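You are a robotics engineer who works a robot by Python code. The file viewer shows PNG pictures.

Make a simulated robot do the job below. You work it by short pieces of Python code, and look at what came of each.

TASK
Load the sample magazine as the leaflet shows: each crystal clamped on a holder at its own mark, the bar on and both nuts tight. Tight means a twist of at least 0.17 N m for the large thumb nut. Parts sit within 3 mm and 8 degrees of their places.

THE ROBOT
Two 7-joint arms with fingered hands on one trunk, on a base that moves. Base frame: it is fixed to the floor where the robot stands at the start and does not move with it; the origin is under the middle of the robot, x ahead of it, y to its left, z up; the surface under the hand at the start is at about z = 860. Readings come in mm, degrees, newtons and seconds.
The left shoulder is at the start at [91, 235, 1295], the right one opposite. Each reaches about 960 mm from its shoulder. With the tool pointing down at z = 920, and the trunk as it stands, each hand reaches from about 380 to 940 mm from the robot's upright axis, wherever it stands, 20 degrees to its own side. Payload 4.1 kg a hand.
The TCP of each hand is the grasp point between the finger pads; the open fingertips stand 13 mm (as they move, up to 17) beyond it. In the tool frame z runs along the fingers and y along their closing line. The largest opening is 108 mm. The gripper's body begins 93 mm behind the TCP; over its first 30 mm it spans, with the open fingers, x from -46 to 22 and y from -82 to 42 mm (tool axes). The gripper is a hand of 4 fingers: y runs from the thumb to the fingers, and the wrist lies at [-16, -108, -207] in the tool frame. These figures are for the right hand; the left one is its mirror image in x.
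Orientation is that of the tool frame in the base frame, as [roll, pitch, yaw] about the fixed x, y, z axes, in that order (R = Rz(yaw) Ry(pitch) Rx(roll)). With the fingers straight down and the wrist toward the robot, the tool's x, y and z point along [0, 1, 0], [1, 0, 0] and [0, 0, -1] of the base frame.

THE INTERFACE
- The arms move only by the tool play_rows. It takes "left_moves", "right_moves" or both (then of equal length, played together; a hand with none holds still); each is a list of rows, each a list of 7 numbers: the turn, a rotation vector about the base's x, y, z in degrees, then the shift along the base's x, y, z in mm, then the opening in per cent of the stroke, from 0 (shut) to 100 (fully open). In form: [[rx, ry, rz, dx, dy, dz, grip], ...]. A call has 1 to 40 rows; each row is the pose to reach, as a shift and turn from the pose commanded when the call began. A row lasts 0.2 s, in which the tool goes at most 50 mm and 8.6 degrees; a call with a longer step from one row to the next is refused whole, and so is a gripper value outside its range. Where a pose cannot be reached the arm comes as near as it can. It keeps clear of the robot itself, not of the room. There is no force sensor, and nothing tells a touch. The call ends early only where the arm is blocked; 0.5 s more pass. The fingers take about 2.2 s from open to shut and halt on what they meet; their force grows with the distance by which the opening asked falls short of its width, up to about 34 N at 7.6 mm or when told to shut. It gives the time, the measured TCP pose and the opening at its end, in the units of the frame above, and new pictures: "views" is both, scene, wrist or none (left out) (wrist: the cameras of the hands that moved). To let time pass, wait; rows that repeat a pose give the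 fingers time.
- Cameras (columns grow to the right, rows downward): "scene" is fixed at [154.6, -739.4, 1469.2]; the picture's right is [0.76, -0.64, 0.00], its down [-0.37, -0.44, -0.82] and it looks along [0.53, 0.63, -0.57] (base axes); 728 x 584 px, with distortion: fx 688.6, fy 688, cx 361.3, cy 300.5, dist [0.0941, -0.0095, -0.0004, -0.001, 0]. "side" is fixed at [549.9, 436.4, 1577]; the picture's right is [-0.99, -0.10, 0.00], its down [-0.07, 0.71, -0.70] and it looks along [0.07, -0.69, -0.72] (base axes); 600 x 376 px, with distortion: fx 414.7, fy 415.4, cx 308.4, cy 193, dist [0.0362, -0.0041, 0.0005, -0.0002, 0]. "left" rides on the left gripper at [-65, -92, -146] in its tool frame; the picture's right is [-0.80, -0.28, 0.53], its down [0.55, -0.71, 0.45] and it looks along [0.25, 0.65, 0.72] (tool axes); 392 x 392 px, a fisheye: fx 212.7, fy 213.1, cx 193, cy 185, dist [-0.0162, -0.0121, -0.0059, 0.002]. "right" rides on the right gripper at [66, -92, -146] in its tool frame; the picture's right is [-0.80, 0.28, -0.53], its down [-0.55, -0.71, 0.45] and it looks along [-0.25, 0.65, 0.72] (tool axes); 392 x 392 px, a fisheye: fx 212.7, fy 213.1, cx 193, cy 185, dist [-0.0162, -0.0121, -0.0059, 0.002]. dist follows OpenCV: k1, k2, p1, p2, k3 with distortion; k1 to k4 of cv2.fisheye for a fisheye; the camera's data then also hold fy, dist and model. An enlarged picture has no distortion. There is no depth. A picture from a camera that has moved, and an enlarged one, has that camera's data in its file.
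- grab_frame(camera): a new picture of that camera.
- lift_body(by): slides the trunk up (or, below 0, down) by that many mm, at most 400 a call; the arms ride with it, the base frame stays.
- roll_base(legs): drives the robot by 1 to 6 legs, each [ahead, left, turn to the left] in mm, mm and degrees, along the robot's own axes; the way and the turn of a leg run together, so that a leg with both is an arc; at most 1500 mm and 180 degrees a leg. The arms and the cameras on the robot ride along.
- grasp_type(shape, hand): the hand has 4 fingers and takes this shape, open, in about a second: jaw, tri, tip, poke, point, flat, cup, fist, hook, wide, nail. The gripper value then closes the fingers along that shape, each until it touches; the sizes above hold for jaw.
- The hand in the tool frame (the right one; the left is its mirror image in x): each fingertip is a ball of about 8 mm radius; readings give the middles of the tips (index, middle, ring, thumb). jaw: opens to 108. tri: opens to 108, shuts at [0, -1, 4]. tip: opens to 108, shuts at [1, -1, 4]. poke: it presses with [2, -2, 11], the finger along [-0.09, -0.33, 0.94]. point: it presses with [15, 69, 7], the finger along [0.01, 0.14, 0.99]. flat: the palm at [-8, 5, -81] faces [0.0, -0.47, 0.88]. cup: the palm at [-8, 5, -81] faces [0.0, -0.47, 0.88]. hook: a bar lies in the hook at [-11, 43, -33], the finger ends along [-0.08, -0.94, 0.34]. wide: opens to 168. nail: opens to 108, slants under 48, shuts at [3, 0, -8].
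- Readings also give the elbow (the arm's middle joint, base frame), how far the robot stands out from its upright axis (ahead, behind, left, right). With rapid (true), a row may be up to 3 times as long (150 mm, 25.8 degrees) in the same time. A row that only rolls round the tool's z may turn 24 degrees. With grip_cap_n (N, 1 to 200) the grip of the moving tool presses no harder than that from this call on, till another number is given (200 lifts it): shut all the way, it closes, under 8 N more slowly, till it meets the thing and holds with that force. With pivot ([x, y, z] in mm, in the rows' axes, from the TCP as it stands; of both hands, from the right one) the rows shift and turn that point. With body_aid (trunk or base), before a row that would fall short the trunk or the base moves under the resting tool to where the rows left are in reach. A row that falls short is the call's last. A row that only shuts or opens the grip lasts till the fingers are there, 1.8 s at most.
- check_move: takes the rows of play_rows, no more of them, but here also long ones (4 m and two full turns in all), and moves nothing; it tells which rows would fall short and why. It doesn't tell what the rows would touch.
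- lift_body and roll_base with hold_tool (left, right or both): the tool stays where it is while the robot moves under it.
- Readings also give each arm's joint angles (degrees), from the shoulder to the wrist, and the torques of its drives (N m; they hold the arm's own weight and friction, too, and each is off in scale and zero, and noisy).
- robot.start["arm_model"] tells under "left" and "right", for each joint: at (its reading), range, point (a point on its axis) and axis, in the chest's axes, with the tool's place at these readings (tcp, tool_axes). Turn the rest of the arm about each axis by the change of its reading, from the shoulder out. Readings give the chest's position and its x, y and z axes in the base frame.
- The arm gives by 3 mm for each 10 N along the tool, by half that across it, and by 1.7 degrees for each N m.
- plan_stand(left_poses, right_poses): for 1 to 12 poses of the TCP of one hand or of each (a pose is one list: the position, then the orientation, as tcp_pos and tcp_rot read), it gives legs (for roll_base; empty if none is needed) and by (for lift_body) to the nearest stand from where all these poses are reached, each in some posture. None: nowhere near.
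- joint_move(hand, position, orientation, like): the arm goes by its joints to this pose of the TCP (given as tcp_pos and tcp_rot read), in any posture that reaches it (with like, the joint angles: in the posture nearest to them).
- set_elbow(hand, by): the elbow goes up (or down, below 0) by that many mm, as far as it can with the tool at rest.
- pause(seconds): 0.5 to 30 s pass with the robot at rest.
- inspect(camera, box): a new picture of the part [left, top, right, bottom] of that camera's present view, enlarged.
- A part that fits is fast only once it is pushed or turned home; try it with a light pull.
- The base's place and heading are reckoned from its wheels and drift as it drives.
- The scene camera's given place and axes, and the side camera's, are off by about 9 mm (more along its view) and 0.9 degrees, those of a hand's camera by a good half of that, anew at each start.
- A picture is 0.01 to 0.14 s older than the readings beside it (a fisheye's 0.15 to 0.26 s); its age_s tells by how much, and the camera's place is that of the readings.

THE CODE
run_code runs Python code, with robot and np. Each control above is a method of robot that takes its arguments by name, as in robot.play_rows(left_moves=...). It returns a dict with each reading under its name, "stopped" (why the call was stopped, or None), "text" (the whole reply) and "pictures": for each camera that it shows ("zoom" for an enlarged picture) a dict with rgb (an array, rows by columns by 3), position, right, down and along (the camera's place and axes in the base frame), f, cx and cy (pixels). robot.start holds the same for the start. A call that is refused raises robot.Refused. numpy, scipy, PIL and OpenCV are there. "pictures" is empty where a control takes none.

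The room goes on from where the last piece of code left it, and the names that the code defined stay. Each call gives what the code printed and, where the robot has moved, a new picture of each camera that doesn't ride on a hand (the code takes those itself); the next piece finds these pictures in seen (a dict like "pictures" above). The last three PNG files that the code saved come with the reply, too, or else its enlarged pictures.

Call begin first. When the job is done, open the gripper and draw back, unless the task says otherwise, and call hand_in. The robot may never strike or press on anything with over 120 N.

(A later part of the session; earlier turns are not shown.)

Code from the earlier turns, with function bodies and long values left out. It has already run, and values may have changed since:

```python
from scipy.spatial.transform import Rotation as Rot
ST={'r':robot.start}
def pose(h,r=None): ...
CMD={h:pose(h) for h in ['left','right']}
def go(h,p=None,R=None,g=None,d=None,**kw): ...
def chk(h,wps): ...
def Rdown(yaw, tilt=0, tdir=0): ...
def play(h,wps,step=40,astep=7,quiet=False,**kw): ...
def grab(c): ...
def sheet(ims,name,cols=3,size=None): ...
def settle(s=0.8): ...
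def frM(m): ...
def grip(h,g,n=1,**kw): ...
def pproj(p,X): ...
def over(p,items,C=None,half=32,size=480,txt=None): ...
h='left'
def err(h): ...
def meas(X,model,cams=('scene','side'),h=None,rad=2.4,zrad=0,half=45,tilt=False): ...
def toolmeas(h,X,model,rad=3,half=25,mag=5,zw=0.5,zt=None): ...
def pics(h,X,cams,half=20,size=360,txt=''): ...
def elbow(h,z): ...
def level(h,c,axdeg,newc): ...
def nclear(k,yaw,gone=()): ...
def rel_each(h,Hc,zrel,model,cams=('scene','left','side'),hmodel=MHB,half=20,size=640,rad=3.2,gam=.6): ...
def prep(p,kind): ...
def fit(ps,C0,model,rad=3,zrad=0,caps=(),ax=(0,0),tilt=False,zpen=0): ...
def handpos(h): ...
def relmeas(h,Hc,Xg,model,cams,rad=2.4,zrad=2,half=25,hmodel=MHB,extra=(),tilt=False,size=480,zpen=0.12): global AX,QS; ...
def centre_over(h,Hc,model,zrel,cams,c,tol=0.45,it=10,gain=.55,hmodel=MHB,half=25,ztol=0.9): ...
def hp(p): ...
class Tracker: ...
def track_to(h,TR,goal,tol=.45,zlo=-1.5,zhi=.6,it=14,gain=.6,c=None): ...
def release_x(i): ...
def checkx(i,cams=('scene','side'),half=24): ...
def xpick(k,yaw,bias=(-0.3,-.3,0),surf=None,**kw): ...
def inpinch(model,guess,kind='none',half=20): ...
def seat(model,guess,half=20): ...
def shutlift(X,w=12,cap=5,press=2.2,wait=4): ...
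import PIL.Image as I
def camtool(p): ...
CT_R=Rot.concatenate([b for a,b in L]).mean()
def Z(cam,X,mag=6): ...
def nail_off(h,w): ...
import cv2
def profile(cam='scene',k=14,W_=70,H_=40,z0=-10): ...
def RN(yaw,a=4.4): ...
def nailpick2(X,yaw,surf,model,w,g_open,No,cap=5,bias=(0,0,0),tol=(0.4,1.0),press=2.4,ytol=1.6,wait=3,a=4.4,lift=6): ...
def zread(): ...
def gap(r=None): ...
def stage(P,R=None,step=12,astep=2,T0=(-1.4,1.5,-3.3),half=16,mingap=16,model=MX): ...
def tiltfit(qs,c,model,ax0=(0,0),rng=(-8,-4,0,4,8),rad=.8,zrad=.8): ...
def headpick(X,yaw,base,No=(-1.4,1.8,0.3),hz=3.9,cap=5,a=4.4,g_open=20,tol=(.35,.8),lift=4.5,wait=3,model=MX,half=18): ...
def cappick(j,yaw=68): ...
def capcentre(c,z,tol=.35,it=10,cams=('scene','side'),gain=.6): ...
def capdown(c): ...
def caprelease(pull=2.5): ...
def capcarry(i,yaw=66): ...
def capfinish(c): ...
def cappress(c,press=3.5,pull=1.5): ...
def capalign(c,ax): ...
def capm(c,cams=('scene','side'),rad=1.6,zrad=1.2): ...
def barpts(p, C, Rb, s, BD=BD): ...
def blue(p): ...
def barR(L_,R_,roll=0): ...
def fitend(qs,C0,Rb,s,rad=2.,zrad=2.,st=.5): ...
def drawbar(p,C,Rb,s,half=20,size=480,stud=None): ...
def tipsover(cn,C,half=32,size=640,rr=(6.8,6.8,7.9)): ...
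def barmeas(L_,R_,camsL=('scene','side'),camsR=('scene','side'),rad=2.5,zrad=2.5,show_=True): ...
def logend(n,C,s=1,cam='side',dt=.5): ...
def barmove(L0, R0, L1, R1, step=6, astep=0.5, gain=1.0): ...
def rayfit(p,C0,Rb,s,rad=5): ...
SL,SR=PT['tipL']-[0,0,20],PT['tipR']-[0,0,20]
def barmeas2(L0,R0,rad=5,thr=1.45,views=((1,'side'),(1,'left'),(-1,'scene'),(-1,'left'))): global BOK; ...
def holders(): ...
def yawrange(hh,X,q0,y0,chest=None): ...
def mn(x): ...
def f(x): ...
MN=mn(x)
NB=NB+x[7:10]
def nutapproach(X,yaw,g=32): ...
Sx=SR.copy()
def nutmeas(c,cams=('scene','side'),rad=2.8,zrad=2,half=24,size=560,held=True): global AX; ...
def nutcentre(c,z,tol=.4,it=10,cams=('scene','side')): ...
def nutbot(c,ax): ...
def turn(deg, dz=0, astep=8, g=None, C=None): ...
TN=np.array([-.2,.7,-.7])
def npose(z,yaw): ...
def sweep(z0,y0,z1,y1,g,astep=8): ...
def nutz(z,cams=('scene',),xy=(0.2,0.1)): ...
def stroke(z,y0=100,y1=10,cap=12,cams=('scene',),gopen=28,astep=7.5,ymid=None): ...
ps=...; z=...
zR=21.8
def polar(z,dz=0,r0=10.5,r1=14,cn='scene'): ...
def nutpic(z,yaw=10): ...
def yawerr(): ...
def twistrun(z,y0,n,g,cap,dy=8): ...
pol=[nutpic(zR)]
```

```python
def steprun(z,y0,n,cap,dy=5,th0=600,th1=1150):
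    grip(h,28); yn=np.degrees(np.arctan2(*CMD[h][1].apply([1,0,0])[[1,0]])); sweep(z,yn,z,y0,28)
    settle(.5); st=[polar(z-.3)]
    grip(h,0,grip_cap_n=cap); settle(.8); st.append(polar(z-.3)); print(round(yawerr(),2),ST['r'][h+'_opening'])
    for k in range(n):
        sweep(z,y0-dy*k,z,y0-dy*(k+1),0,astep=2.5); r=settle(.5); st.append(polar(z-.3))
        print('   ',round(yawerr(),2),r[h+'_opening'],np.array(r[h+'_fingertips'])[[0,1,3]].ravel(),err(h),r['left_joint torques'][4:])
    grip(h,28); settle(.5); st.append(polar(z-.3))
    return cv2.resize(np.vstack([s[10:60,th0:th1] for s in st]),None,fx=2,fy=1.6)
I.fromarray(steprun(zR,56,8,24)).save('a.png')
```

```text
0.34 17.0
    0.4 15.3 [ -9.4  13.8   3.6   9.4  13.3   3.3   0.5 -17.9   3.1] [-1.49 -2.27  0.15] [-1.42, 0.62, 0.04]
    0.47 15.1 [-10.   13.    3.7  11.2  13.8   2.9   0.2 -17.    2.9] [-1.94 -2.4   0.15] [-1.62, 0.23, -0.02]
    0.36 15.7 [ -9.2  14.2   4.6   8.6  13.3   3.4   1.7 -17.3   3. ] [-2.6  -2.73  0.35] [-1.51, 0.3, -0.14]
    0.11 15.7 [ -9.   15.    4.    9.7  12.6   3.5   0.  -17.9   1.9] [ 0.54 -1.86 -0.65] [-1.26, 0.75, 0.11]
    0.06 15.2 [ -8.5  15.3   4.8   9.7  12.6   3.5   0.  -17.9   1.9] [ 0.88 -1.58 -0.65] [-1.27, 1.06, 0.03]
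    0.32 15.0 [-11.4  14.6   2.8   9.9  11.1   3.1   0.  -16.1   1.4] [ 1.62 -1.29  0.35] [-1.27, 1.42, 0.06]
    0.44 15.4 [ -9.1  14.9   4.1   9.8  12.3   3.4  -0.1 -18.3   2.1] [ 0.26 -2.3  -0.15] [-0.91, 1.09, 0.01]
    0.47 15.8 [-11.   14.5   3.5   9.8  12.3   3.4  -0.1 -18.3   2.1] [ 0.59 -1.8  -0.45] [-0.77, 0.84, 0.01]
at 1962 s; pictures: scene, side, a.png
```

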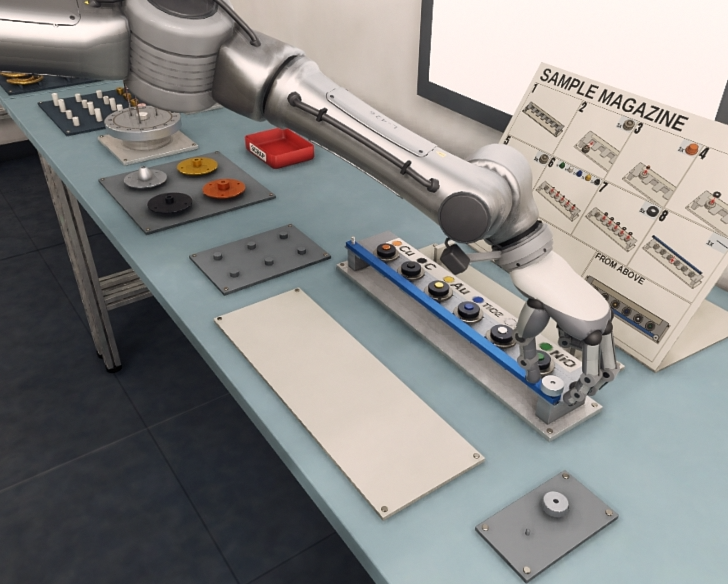

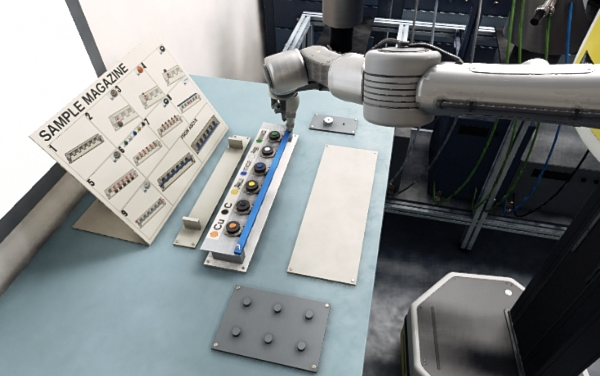

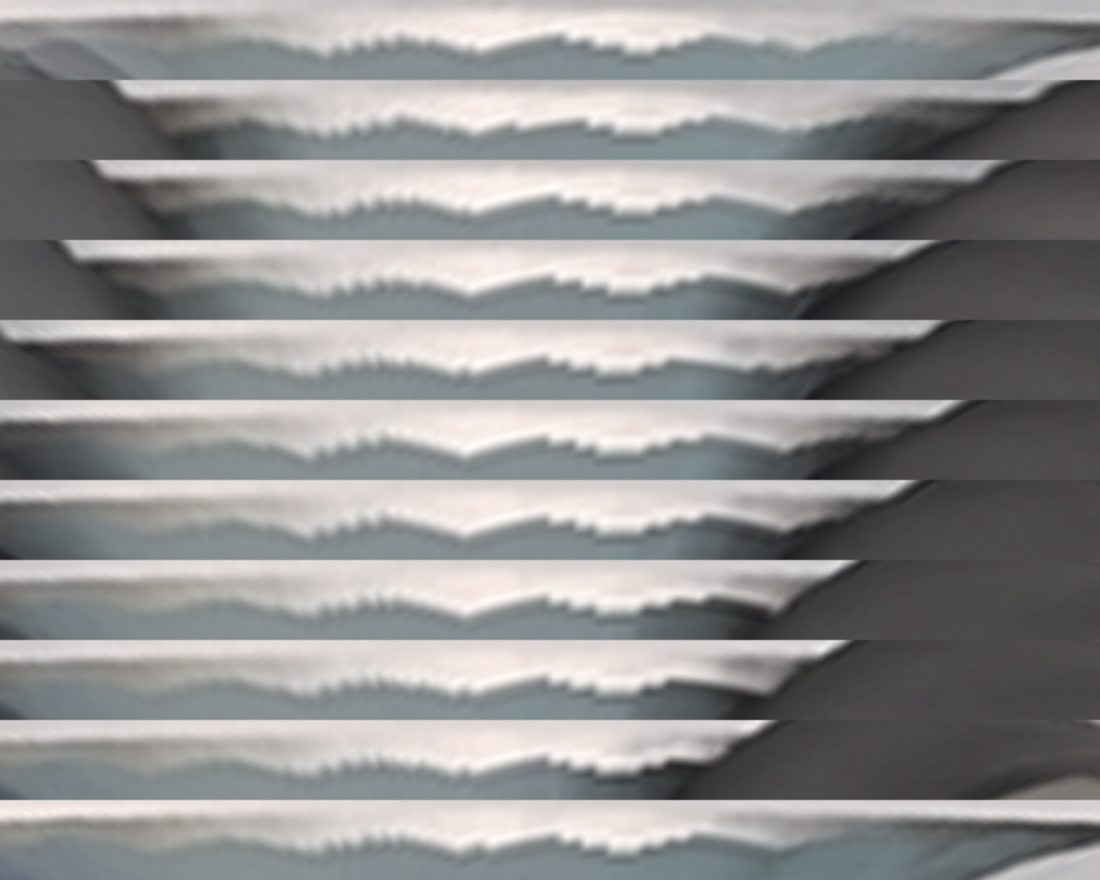

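```python
def steprun(z,y0,n,cap,dy=5,th0=600,th1=1150,astep=2.5,cn='scene',dzg=0):
    grip(h,28); yn=np.degrees(np.arctan2(*CMD[h][1].apply([1,0,0])[[1,0]])); sweep(z+dzg,yn,z+dzg,y0,28)
    settle(.5); st=[polar(z-.3,cn=cn)]
    grip(h,0,grip_cap_n=cap); settle(.8); st.append(polar(z-.3,cn=cn)); print(round(yawerr(),2),ST['r'][h+'_opening'])
    for k in range(n):
        r=sweep(z+dzg,y0-dy*k,z+dzg,y0-dy*(k+1),0,astep=astep); e0=yawerr(); t0=r['left_joint torques'][4:]; r=settle(.5); st.append(polar(z-.3,cn=cn))
        print('   ',round(e0,2),round(yawerr(),2),r[h+'_opening'],np.array(r[h+'_fingertips'])[[0,1,3]].ravel(),err(h),t0,r['left_joint torques'][4:])
    grip(h,28); settle(.5); st.append(polar(z-.3,cn=cn))
    return cv2.resize(np.vstack([s[10:60,th0:th1] for s in st]),None,fx=2,fy=1.6)
I.fromarray(steprun(zR,58,6,200,dy=7.5,astep=7.5)).save('a.png')
```

```text
0.18 12.0
    0.31 0.59 10.4 [ -8.6  15.5   4.9  10.8   0.2  -1.6   0.1 -14.2   2.1] [ 2.9   3.33 -0.55] [-1.02, 2.9, 0.56] [-1.34, 3.22, 0.71]
    0.46 0.58 9.7 [-11.2  15.3   4.9   9.8  -4.2  -5.1   0.1 -14.2   2.1] [ 3.62  4.68 -0.85] [-0.98, 3.69, 0.55] [-0.98, 3.7, 0.58]
    0.38 0.16 8.8 [-11.9  16.8   5.4   9.8  -4.2  -5.1   0.1 -14.2   2.1] [2.44 2.44 0.15] [-0.91, 3.31, 0.62] [-0.79, 3.15, 0.7]
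    0.26 0.35 9.8 [ -9.7  17.    5.   11.4  -5.6  -4.6   0.1 -14.2   2.1] [2.44 1.41 0.05] [-0.6, 2.24, 0.41] [-0.68, 2.34, 0.46]
    0.83 0.93 10.2 [ -8.8  17.    4.9  11.4  -5.6  -4.6   0.1 -14.2   2.1] [ 2.75  1.1  -0.95] [-0.54, 2.04, 0.28] [-0.52, 1.89, 0.3]
    0.86 0.93 10.2 [ -8.8  17.    4.9  11.4  -5.6  -4.6   0.1 -14.2   2.1] [ 4.55  1.5  -1.25] [0.02, 1.26, 0.2] [0.04, 1.25, 0.22]
at 1976 s; pictures: scene, side, a.png
```

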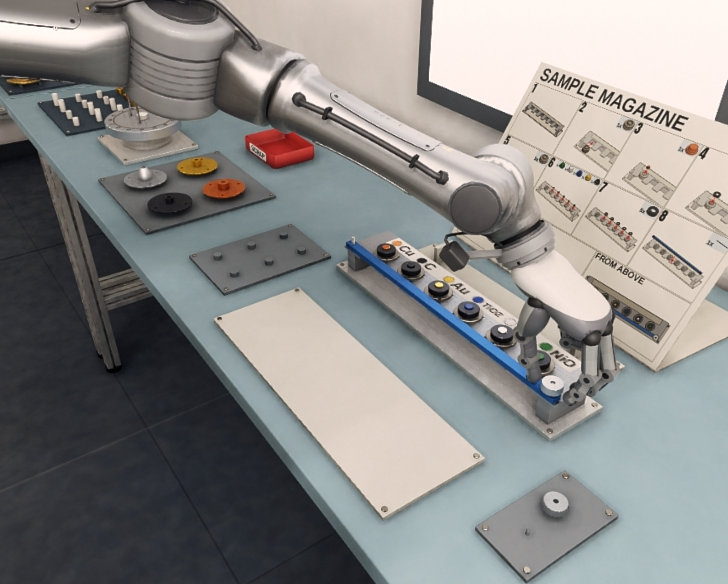

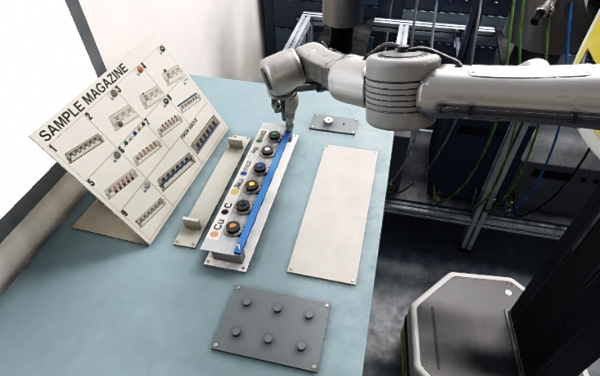

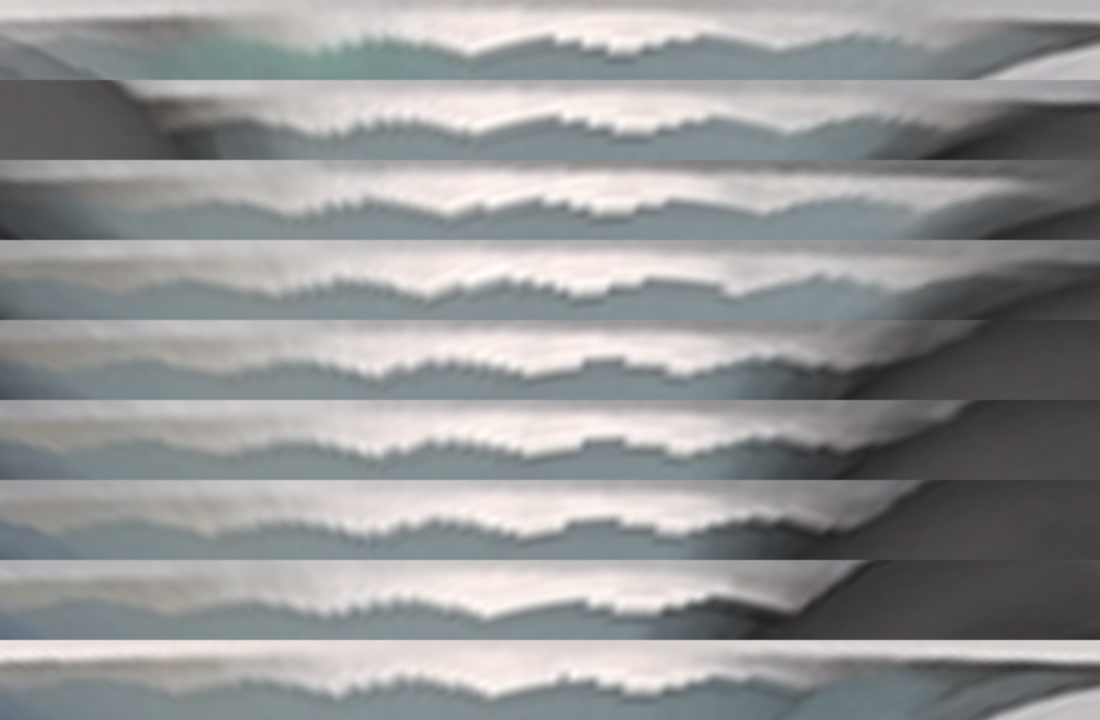

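```python
I.fromarray(steprun(zR,84,5,30,dy=7.5,astep=7.5,dzg=-1.6)).save('a.png')
sheet(pics(h,Sx+[0,0,14],['scene','side',h],half=32,size=480),'b.png')
```

```text
0.17 13.2
    0.55 0.24 12.3 [ -5.3  16.3   5.2   9.9  12.7   3.    0.  -17.5   2.7] [-0.87  0.17 -1.55] [-1.89, 1.28, 0.31] [-1.84, 1.2, 0.34]
    0.59 0.7 11.4 [-13.8  13.6   3.9  10.4  11.8   3.2   0.  -17.5   2.7] [-2.23  1.79 -2.45] [-1.84, 1.11, 0.23] [-1.94, 1.23, 0.21]
    0.78 0.88 11.7 [-12.9  14.1   4.6  10.4  11.8   3.2   0.  -17.5   2.7] [-2.09  1.22 -2.35] [-2.3, 1.79, 0.24] [-1.96, 1.62, 0.19]
    0.74 0.46 11.2 [ -9.5  13.8   4.3   9.3  13.1   4.2   0.  -17.5   2.7] [-0.96 -2.35 -0.95] [-2.14, 2.01, 0.2] [-1.32, 0.16, 0.14]
    0.47 0.45 10.9 [-14.3   7.5   3.4  10.   14.4   4.4   0.  -17.5   2.7] [-2.34 -1.9  -1.15] [-1.68, 0.95, 0.06] [-1.69, 0.77, 0.01]
at 1989 s; pictures: scene, side, a.png, b.png
```

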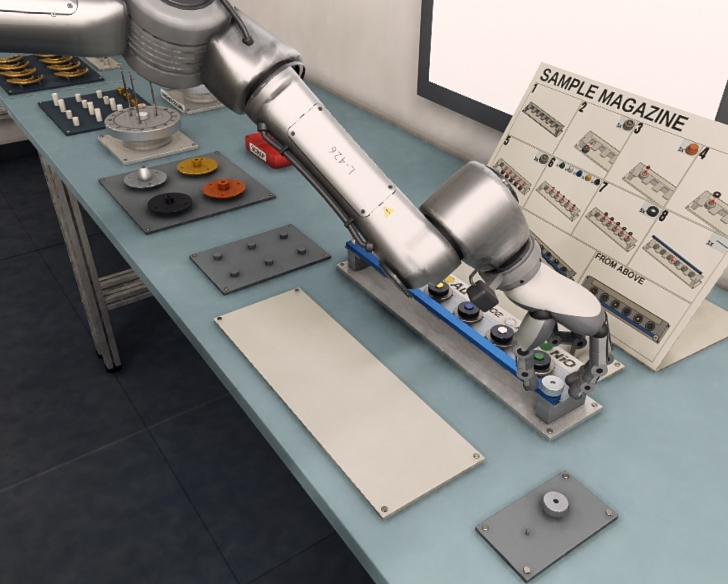

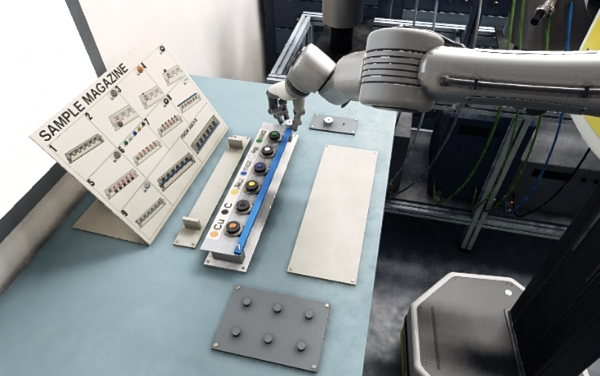

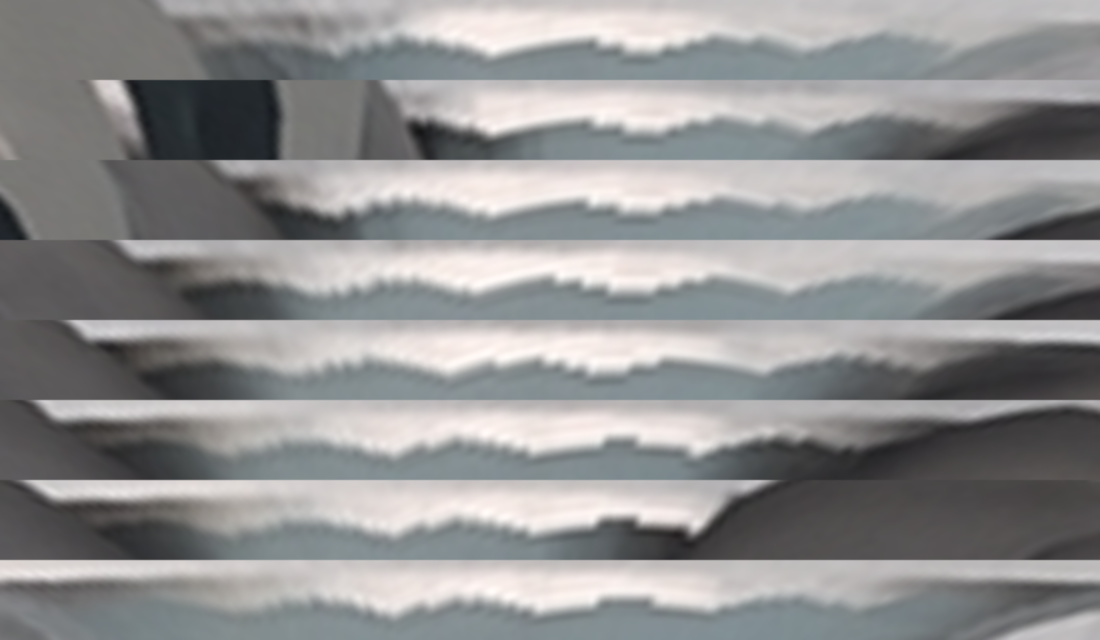

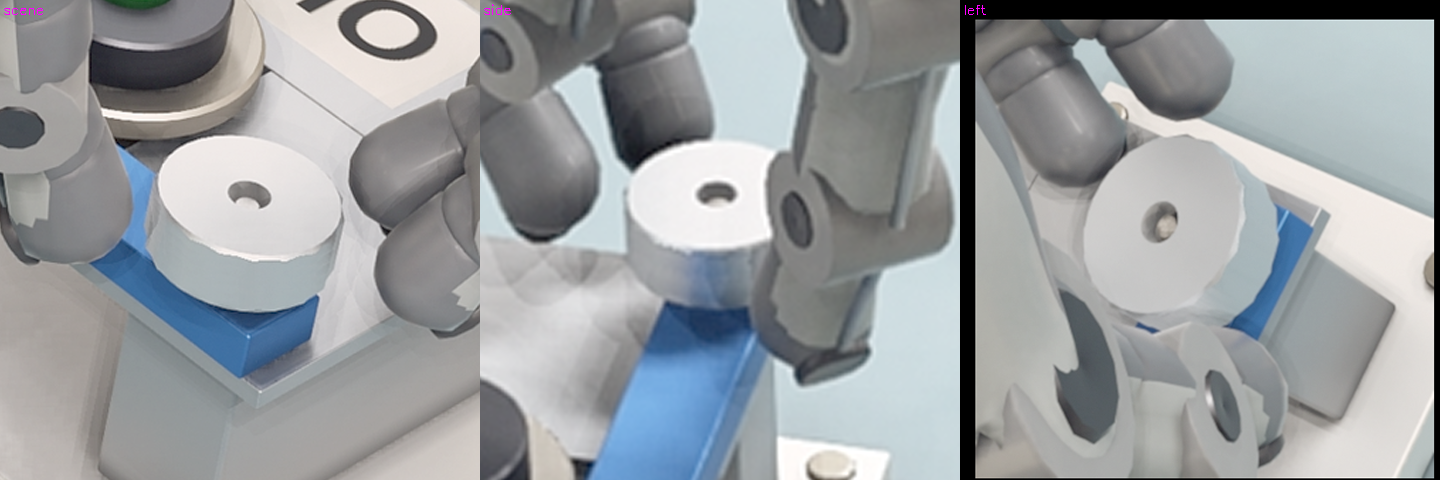

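```python
sweep(zR-1.6,46.5,zR+.6,66,28); elbow(h,1190); grip(h,0,grip_cap_n=24); settle(.8); z0=CMD[h][0][2]
def row():
    r=ST['r']; P,Q=pose(h); print('cmd %.1f lag %.1f tip z'%(CMD[h][0][2]-z0,zread()-CMD[h][0][2]),np.round([(P+Q.apply(t))[2]-Sx[2] for t in np.array(r[h+'_fingertips'])[[0,1,3]]],1),r[h+'_opening'],r['left_joint torques'])
row()
for k in range(5):
    go(h,d=[0,0,-1.8],step=.9,quiet=True); settle(.5); row()
    if zread()-z0<-3.5: break
settle(2); row()
go(h,np.r_[CMD[h][0][:2],zread()],step=2,quiet=True); grip(h,28); settle(.5); row()
```

```text
elbow [458.1, -67.8, 1186.6] [72.6, 3.1, -82.6, 66.1, 38.1, -58.4, 68.6] None
cmd 0.0 lag 1.0 tip z [18.8 18.9 21. ] 16.6 [24.85, -0.61, 9.46, 2.35, -1.72, 1.02, 0.35]
cmd -1.8 lag 1.8 tip z [17.1 16.9 17.6] 16.5 [23.34, -0.51, 8.52, 1.86, -1.38, 0.97, 0.31]
cmd -3.6 lag 3.1 tip z [17.8 18.  18.6] 16.5 [21.23, -1.41, 7.31, 2.26, -0.92, 1.25, 0.27]
cmd -5.4 lag 4.7 tip z [18.3 18.4 19. ] 16.5 [18.72, -0.95, 6.51, 2.01, -0.58, 1.16, 0.26]
cmd -7.2 lag 6.0 tip z [17.9 18.  18.6] 16.9 [18.15, -0.86, 5.73, 1.36, -0.3, 0.92, 0.22]
cmd -9.0 lag 6.4 tip z [15.7 15.8 16.8] 16.5 [17.49, -0.17, 5.25, 0.79, -0.29, 0.74, 0.22]
cmd -9.0 lag 5.9 tip z [14.1 14.6 16.6] 16.7 [17.72, 0.87, 5.21, 0.5, -0.43, 0.61, 0.25]
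cmd -3.1 lag 0.6 tip z [15.3 15.7 16.6] 31.5 [23.29, 1.62, 8.85, 1.74, -1.55, 0.53, 0.16]
at 2005 s; pictures: scene, side
```

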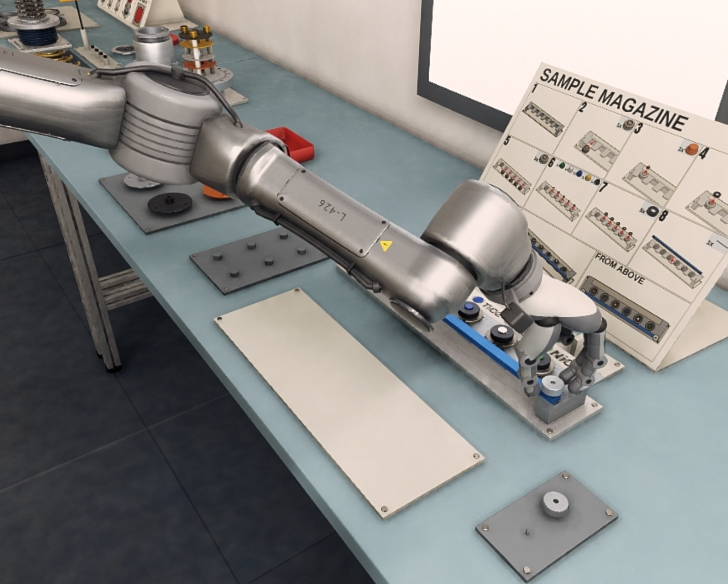

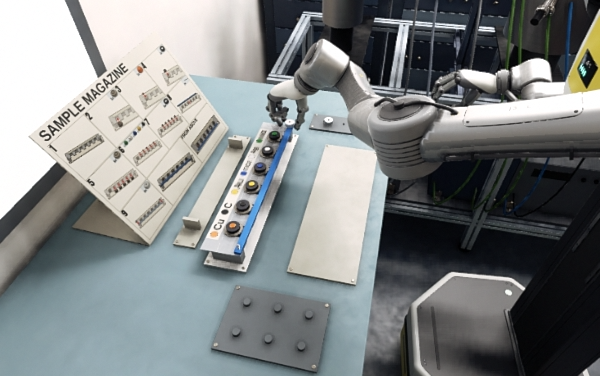

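```python
I.fromarray(steprun(zR,84,5,200,dy=7.5,astep=7.5,dzg=-1.8)).save('a.png')
```

```text
0.09 14.6
    0.38 0.11 13.9 [ -2.8  14.5   4.4   8.6  12.5   4.2   0.4 -17.6   3.4] [-1.07 -2.73  0.25] [-1.56, 0.31, 0.05] [-0.96, -0.16, -0.03]
    0.67 0.72 14.2 [ -2.8  14.5   4.4   8.6  12.5   4.2   0.8 -17.7   3.4] [-1.63 -2.21  0.95] [-1.44, 0.38, -0.09] [-1.52, 0.3, -0.07]
    0.43 0.51 11.0 [-14.3  14.9   5.6   7.8   8.6   3.3   0.8 -17.3   2.3] [2.01 3.02 0.05] [-1.51, 1.43, 0.24] [-1.37, 2.45, 0.43]
    0.21 0.21 7.8 [-14.3  16.3   5.    9.6  -5.2  -5.   -0.2 -15.2   1.8] [ 3.74  4.35 -1.15] [-0.92, 3.48, 0.81] [-1.13, 3.73, 0.78]
    0.43 0.4 3.5 [-12.   16.7   6.1  11.2  -6.6  -3.7  -0.9 -14.9   3.3] [ 0.96  3.3  -0.05] [-0.98, 3.35, 0.69] [-1.04, 2.96, 0.57]
at 2017 s; pictures: scene, side, a.png
```

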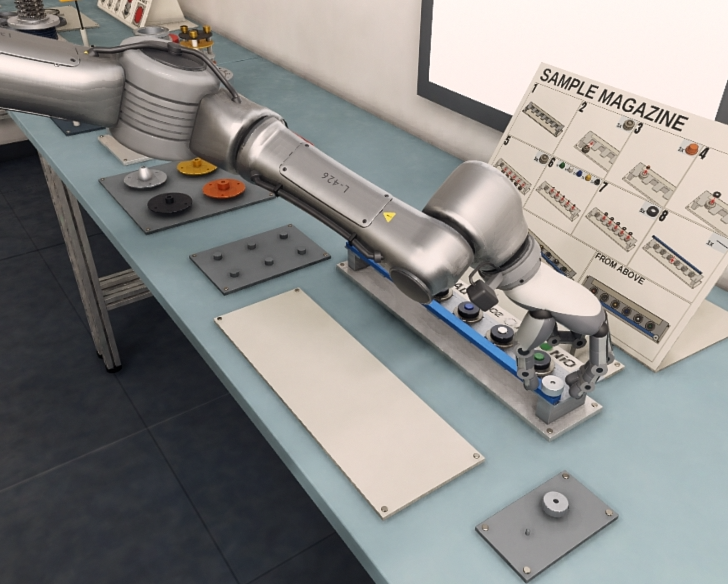

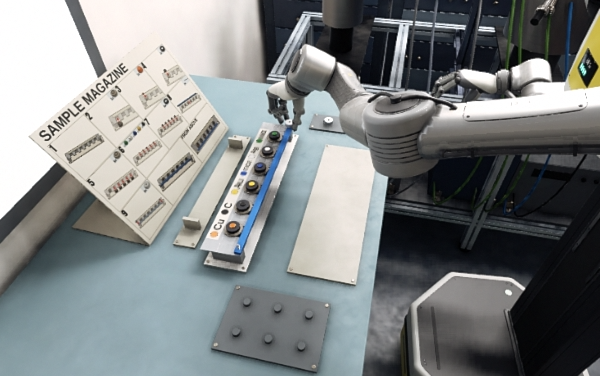

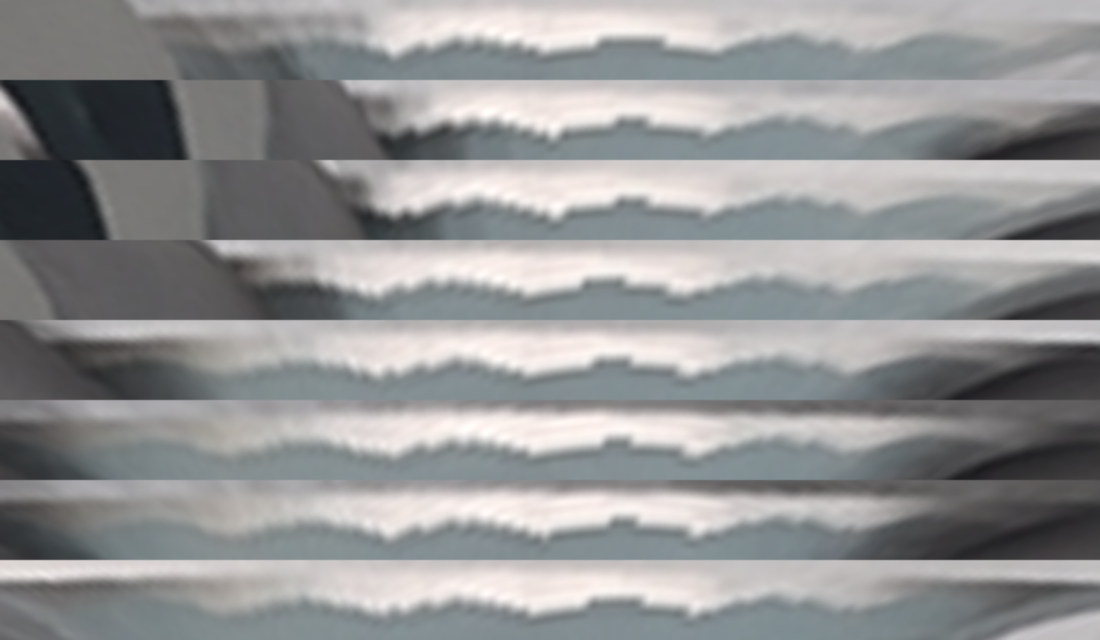

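```python
go(h,d=[0,0,35],step=8,quiet=True); go(h,[620,-380,1000],Rdown(45),quiet=True); settle(.5)
c,im=meas(NB,MN,rad=2,zrad=.4,half=26); print(c-NB)
TNs=TN.copy(); TN=np.array([.4,1.8,-1.2])
print(chk(h,[(NB+[0,0,70],Rdown(0),32),(NB,Rdown(0),32)]))
im=nutapproach(NB,0)
sheet([im,tipsover('scene',NB-[0,0,5],half=36,size=480)],'a.png',cols=2)
```

```text
seen at [ 606.69 -517.22  881.18] mag [-130.22 -293.88  -24.02] score 1.56 
[ 0.02  0.01 -0.02]
every row is in reach
left fingertips at the last pose, as now bent (base frame): [[596.0, -542.0, 877.0], [615.0, -542.0, 877.0], [633.0, -511.0, 941.0], [607.0, -495.0, 878.0]]
elbow [443.1, -113.3, 1177.8] [70.6, -4.6, -63.3, 60.6, 73.0, -56.4, -19.3] None
  trim 0 off in tool [-0.5   0.39] score 2.00 read err [-0.38 -2.27  0.4 ]
  off [ 0.15  0.44 -0.18] 2.08
  off [-0.21  0.09 -0.3 ] 2.07
at 2030 s; pictures: scene, side, a.png
```

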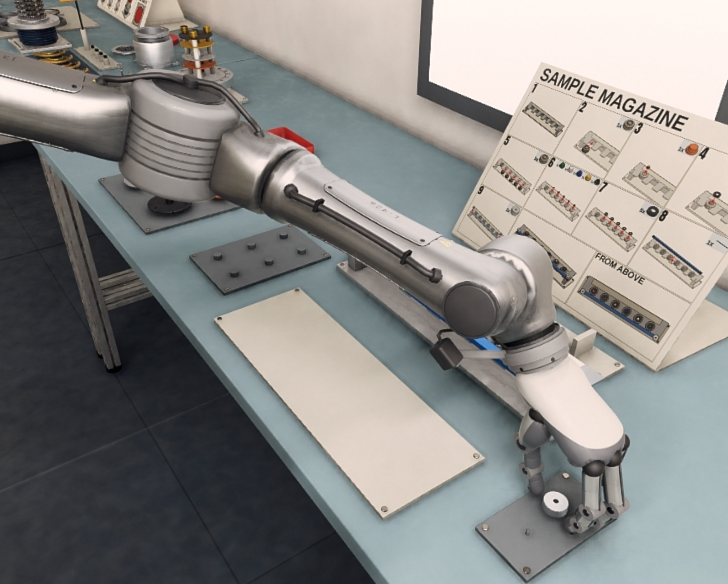

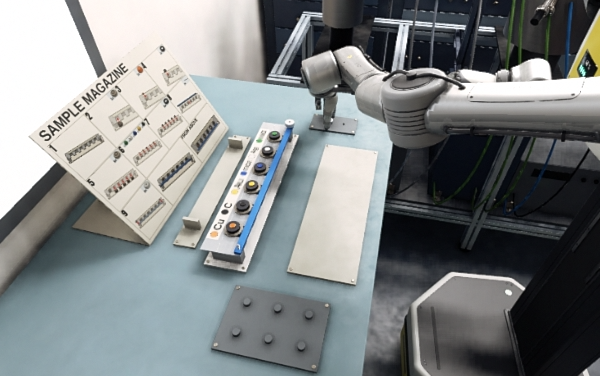

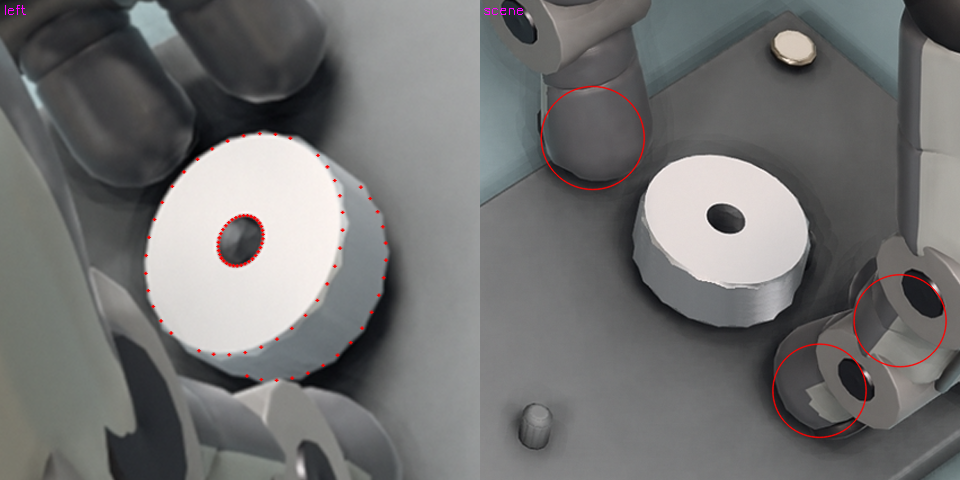

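```python
r=grip(h,0,grip_cap_n=12); r=settle(.6); print(r[h+'_opening'],r[h+'_fingertips'])
go(h,d=[0,0,12],step=2.5,quiet=True); r=settle(.8); print(r[h+'_opening']); T,im=seat(MN,TN,half=24)
assert r[h+'_opening']>14
Sx=SL.copy(); TN=np.array([0,.8,-1.0]); R=Rdown(90)
play(h,[(np.array([600,-420,895.]),Rdown(30),0,12),(np.r_[frM([-165,-60,0])[:2],895],Rdown(55),0,16),(np.r_[frM([-160,130,0])[:2],897],Rdown(80),0,16)],astep=3,quiet=True); r=settle(.5); print(r[h+'_opening'],r['left_elbow'],r['left_joint angles'])
assert r[h+'_opening']>14
play(h,[(frM([-120,195,47]),R,0,12),(Sx+[0,0,46]-R.apply(TN),R,0,10),(Sx+[0,0,38.5]-R.apply(TN),R,0,3)],astep=3,quiet=True); settle(.6)
c,ims=nutmeas(Sx+[0,0,38.5],rad=3.2); ims+=pics(h,c-[0,0,10],[h],half=24,size=560); sheet(ims,'a.png',cols=3,size=480)
```

```text
18.2 [[-9.1, 15.3, 4.3], [10.3, 14.7, 4.3], [27.2, -5.9, -70.0], [-0.4, -17.2, 2.8]]
18.2
 sits in tool at [ 0.34  3.15 -1.2 ] score 1.89
18.1 [378.2, 244.5, 1151.0] [49.4, 47.6, -78.3, 113.8, 20.3, -66.9, 80.5]
  nut rel [ 0.53 -4.25 38.81] tilt [ 1.5 -1.8] 1.62 tool [-2.59  1.17 -1.46] err [ 0.14 -1.67 -0.15] open 18.1
at 2047 s; pictures: scene, side, a.png
```

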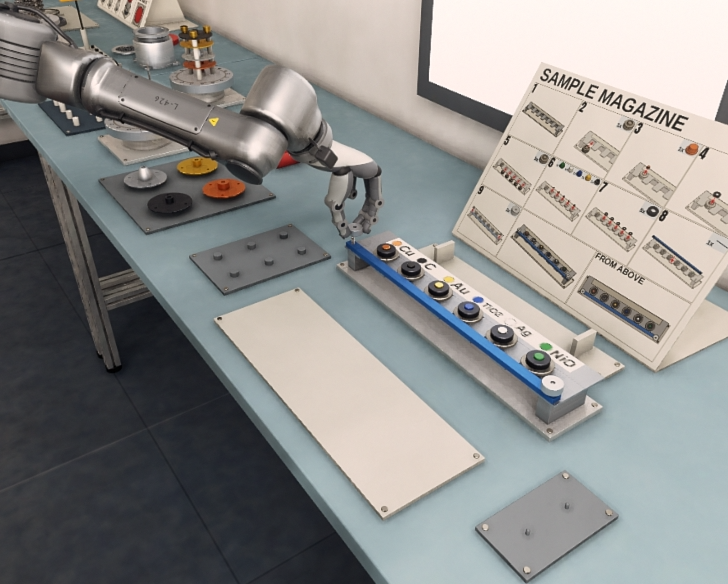

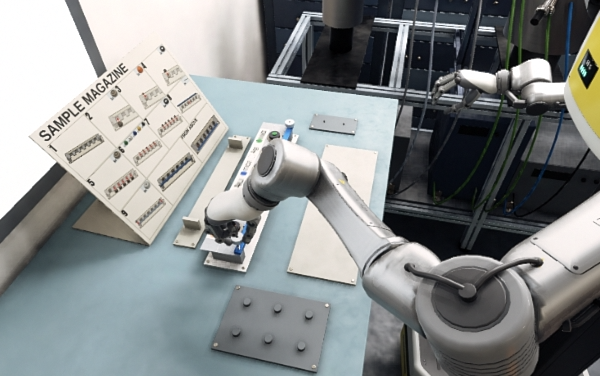

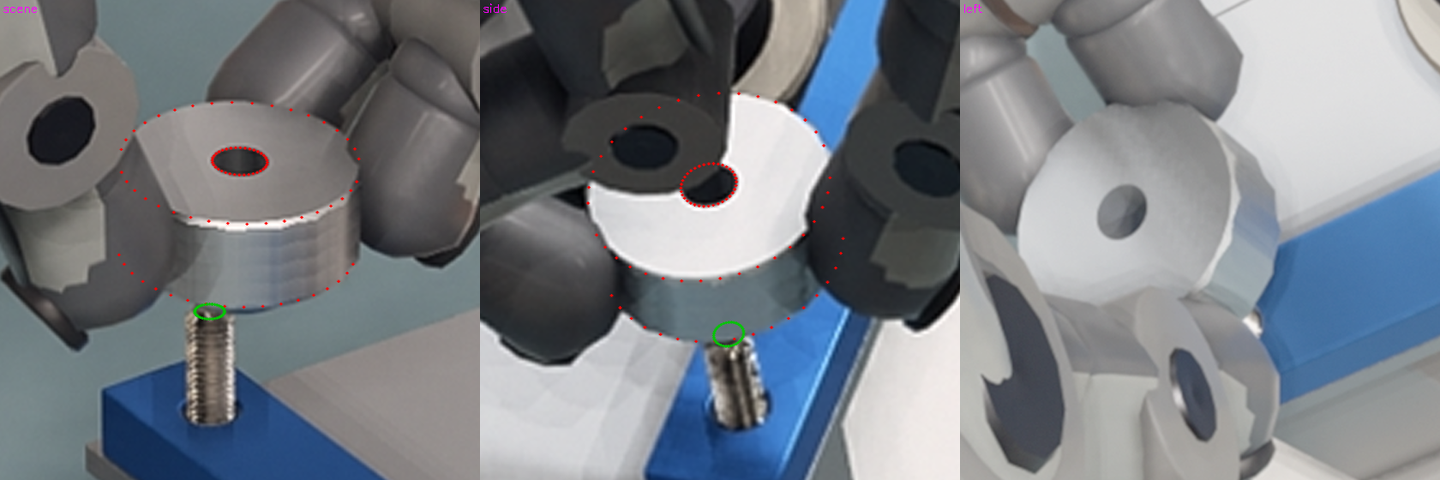

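```python
level(h,c,np.degrees(AX),Sx+[0,0,35.5]); c,ims=nutmeas(Sx+[0,0,35.5],rad=2.8)
for k in range(8):
    b=nutbot(c,AX); e=Sx+[0,0,21.3]-b
    if np.hypot(*e[:2])<.55 and abs(e[2])<1: break
    d=e*(.8 if np.linalg.norm(e)>1.5 else .5); go(h,d=d,step=1.2,quiet=True); settle(.5); c,ims=nutmeas(c+d,rad=1.6,zrad=1.2)
print('bottom',nutbot(c,AX)-Sx); stall=0
if np.hypot(*(nutbot(c,AX)-Sx)[:2])<.8:
    for k in range(11):
        e=(Sx-nutbot(c,AX))[:2]; z0=c[2]
        go(h,d=[*(e*.6),-1.5],step=.8,quiet=True); settle(.5); c,ims=nutmeas(c-[0,0,.9],rad=1.6,zrad=2); print('     bottom',nutbot(c,AX)-Sx)
        stall=stall+1 if z0-c[2]<.35 else 0
        if stall>=2 or (c-Sx)[2]<25.3: break
sheet(ims,'a.png',cols=2)
```

```text
nut rel [ 0.09 -0.82 35.84] tilt [-0.09  0.13] 1.37 tool [-1.98  0.97 -1.11] err [ 0.44 -3.09  0.63] open 18.1
  nut rel [ 0.3  -0.01 35.64] tilt [0.22 0.11] 1.32 tool [-2.54  1.64 -3.38] err [ 0.09 -2.21 -1.35] open 18.1
bottom [ 0.25 -0.04 22.14]
  nut rel [ 0.99  0.27 34.15] tilt [ 0.22 -0.11] 1.37 tool [-2.1   2.08 -1.38] err [ 0.44 -2.33  0.65] open 18.1
     bottom [ 0.94  0.3  20.65]
  nut rel [ 0.27 -0.14 31.97] tilt [-0.37 -0.04] 1.35 tool [-2.28  3.33 -0.16] err [-1.   -2.35  1.15] open 17.5
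     bottom [ 0.36 -0.13 18.47]
  nut rel [-0.49  0.18 31.04] tilt [ 0.09 -0.8 ] 1.34 tool [-2.64  2.14 -2.86] err [-0.28 -1.83 -0.95] open 17.5
     bottom [-0.51  0.37 17.54]
  nut rel [ 0.14  0.08 28.8 ] tilt [-0.35  0.25] 1.31 tool [-3.42  2.45 -2.18] err [-0.29 -0.91 -1.05] open 17.8
     bottom [ 0.22  0.02 15.3 ]
  nut rel [-0.13  0.26 27.07] tilt [ 0.56 -1.21] 1.25 tool [-2.82  2.46 -1.37] err [-0.45 -1.3  -0.45] open 17.1
     bottom [-0.26  0.54 13.57]
  nut rel [ 0.18  0.3  25.37] tilt [-0.65 -1.08] 1.31 tool [-1.68  2.58 -1.7 ] err [-0.41 -2.07 -0.95] open 17.4
     bottom [ 0.33  0.56 11.87]
  nut rel [ 0.17  0.42 25.34] tilt [-0.32 -1.16] 1.21 tool [-1.68  2.78 -2.16] err [-0.41 -1.63  0.05] open 17.6
     bottom [ 0.24  0.69 11.84]
  nut rel [ 0.27  0.36 25.34] tilt [-0.   -1.47] 1.17 tool [-3.26  2.11 -3.14] err [0.53 0.28 0.55] open 16.9
     bottom [ 0.27  0.7  11.84]
at 2061 s; pictures: scene, side, a.png
```

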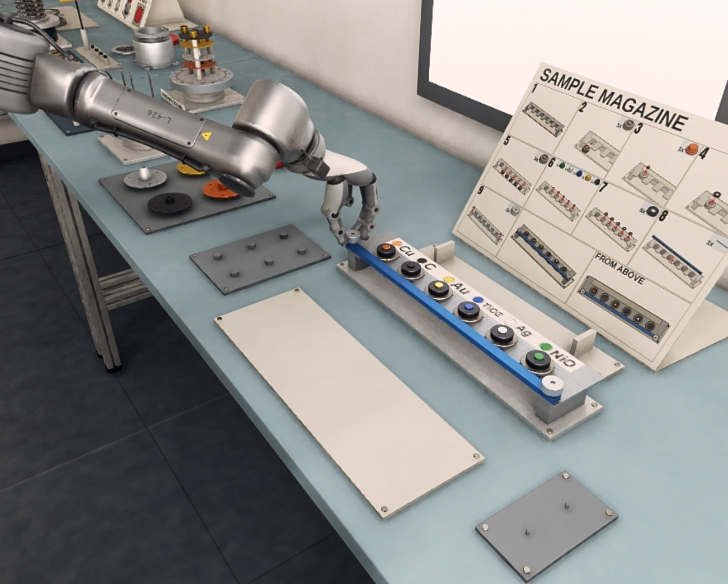

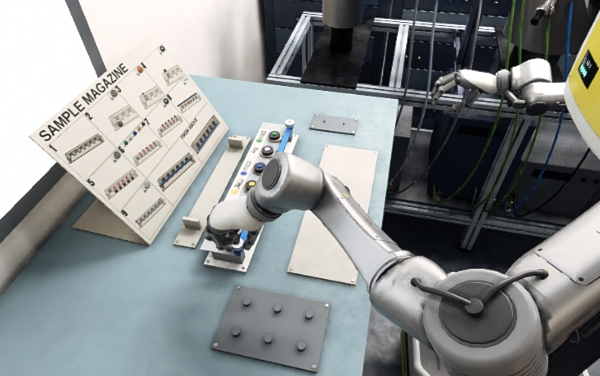

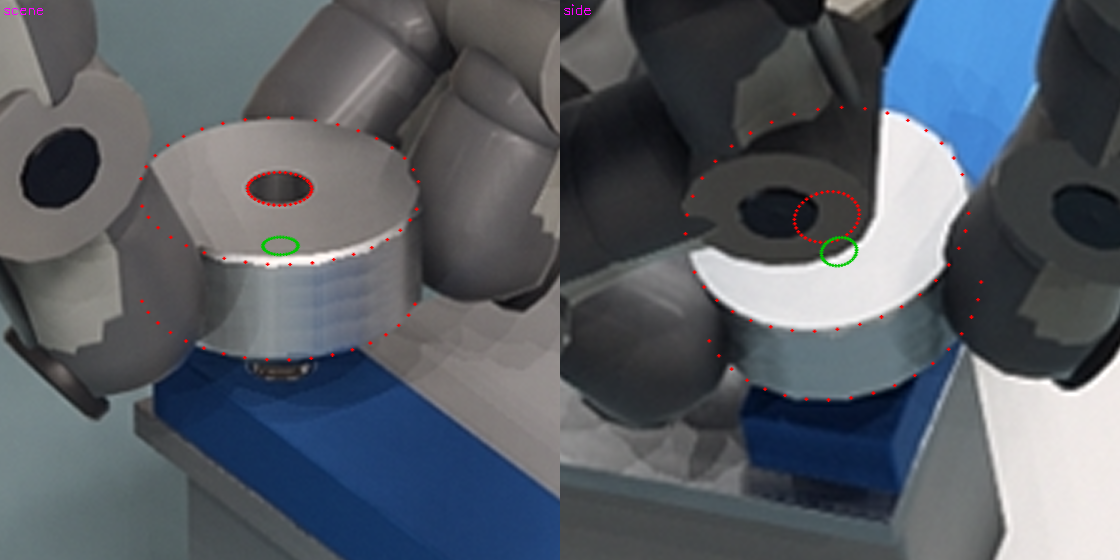

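```python
TN=np.array([-.2,.7,-.7]); BIAS=np.array([1.4,-4.0,0.]); z=25.35
print(CMD[h][0]-npose(z,90)[0],CMD[h][1].as_euler('xyz',degrees=True))
go(h,d=[0,0,.8],quiet=True); turn(-60,dz=-.15,astep=6,C=Sx+[0,0,z]-BIAS); settle(.5); print(nutz(z,xy=(.2,.3))[:2])
grip(h,28); go(h,*npose(z,30),step=2,astep=2,quiet=True)
print(chk(h,[(*npose(z,y),28) for y in (60,90,120,140,100,60,30)]))
E={}
for y0,y1 in((30,30),(30,85),(85,140),(140,85),(85,30)):
    if y0!=y1: sweep(z,y0,z,y1,28)
    T,cc,sc,im=toolmeas(h,Sx+[0,0,z],MN,zt=CMD[h][0][2]); e=CMD[h][1].apply(T-[.4,1.8,-.7]); E.setdefault(y1,[]).append(e); print(y1,T,e,round(sc,2),ST['r']['left_elbow'],ST['r']['left_joint angles'])
```

```text
[-0.19 -0.96 -3.15] [178.5    1.8   89.98]
(np.float64(25.250000000000004), np.float64(1.8222688042230053))
every row is in reach
left fingertips at the last pose, as now bent (base frame): [[751.0, -57.0, 926.0], [768.0, -47.0, 926.0], [767.0, -12.0, 990.0], [736.0, -11.0, 927.0]]
30 [ 1.04  2.9  -0.7 ] [ 1.11 -0.63 -0.  ] 1.5 [433.2, 229.3, 1266.3] [69.8, 50.9, -84.4, 83.5, 98.9, -33.9, -20.8]
85 [ 0.44  3.32 -0.7 ] [ 1.52 -0.09  0.  ] 1.67 [411.8, 237.8, 1213.0] [60.6, 49.6, -80.0, 96.5, 35.4, -55.2, 74.5]
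140 [ 0.29  1.88 -0.69] [ 0.14 -0.01 -0.01] 0.35 [442.3, 148.6, 1175.7] [60.3, 34.4, -73.4, 86.4, 35.2, -95.3, 115.6]
85 [ 1.55  3.45 -0.7 ] [1.74 1.   0.  ] 1.67 [411.0, 238.1, 1215.9] [60.1, 49.3, -79.7, 96.3, 34.9, -55.1, 74.3]
30 [ 0.59  3.24 -0.7 ] [ 0.89 -1.15 -0.  ] 1.55 [437.5, 224.0, 1287.0] [72.8, 51.1, -89.5, 83.6, 102.4, -30.7, -21.8]
at 2077 s; pictures: scene, side, 4538_zoom.png, 4542_zoom.png, 4546_zoom.png
```

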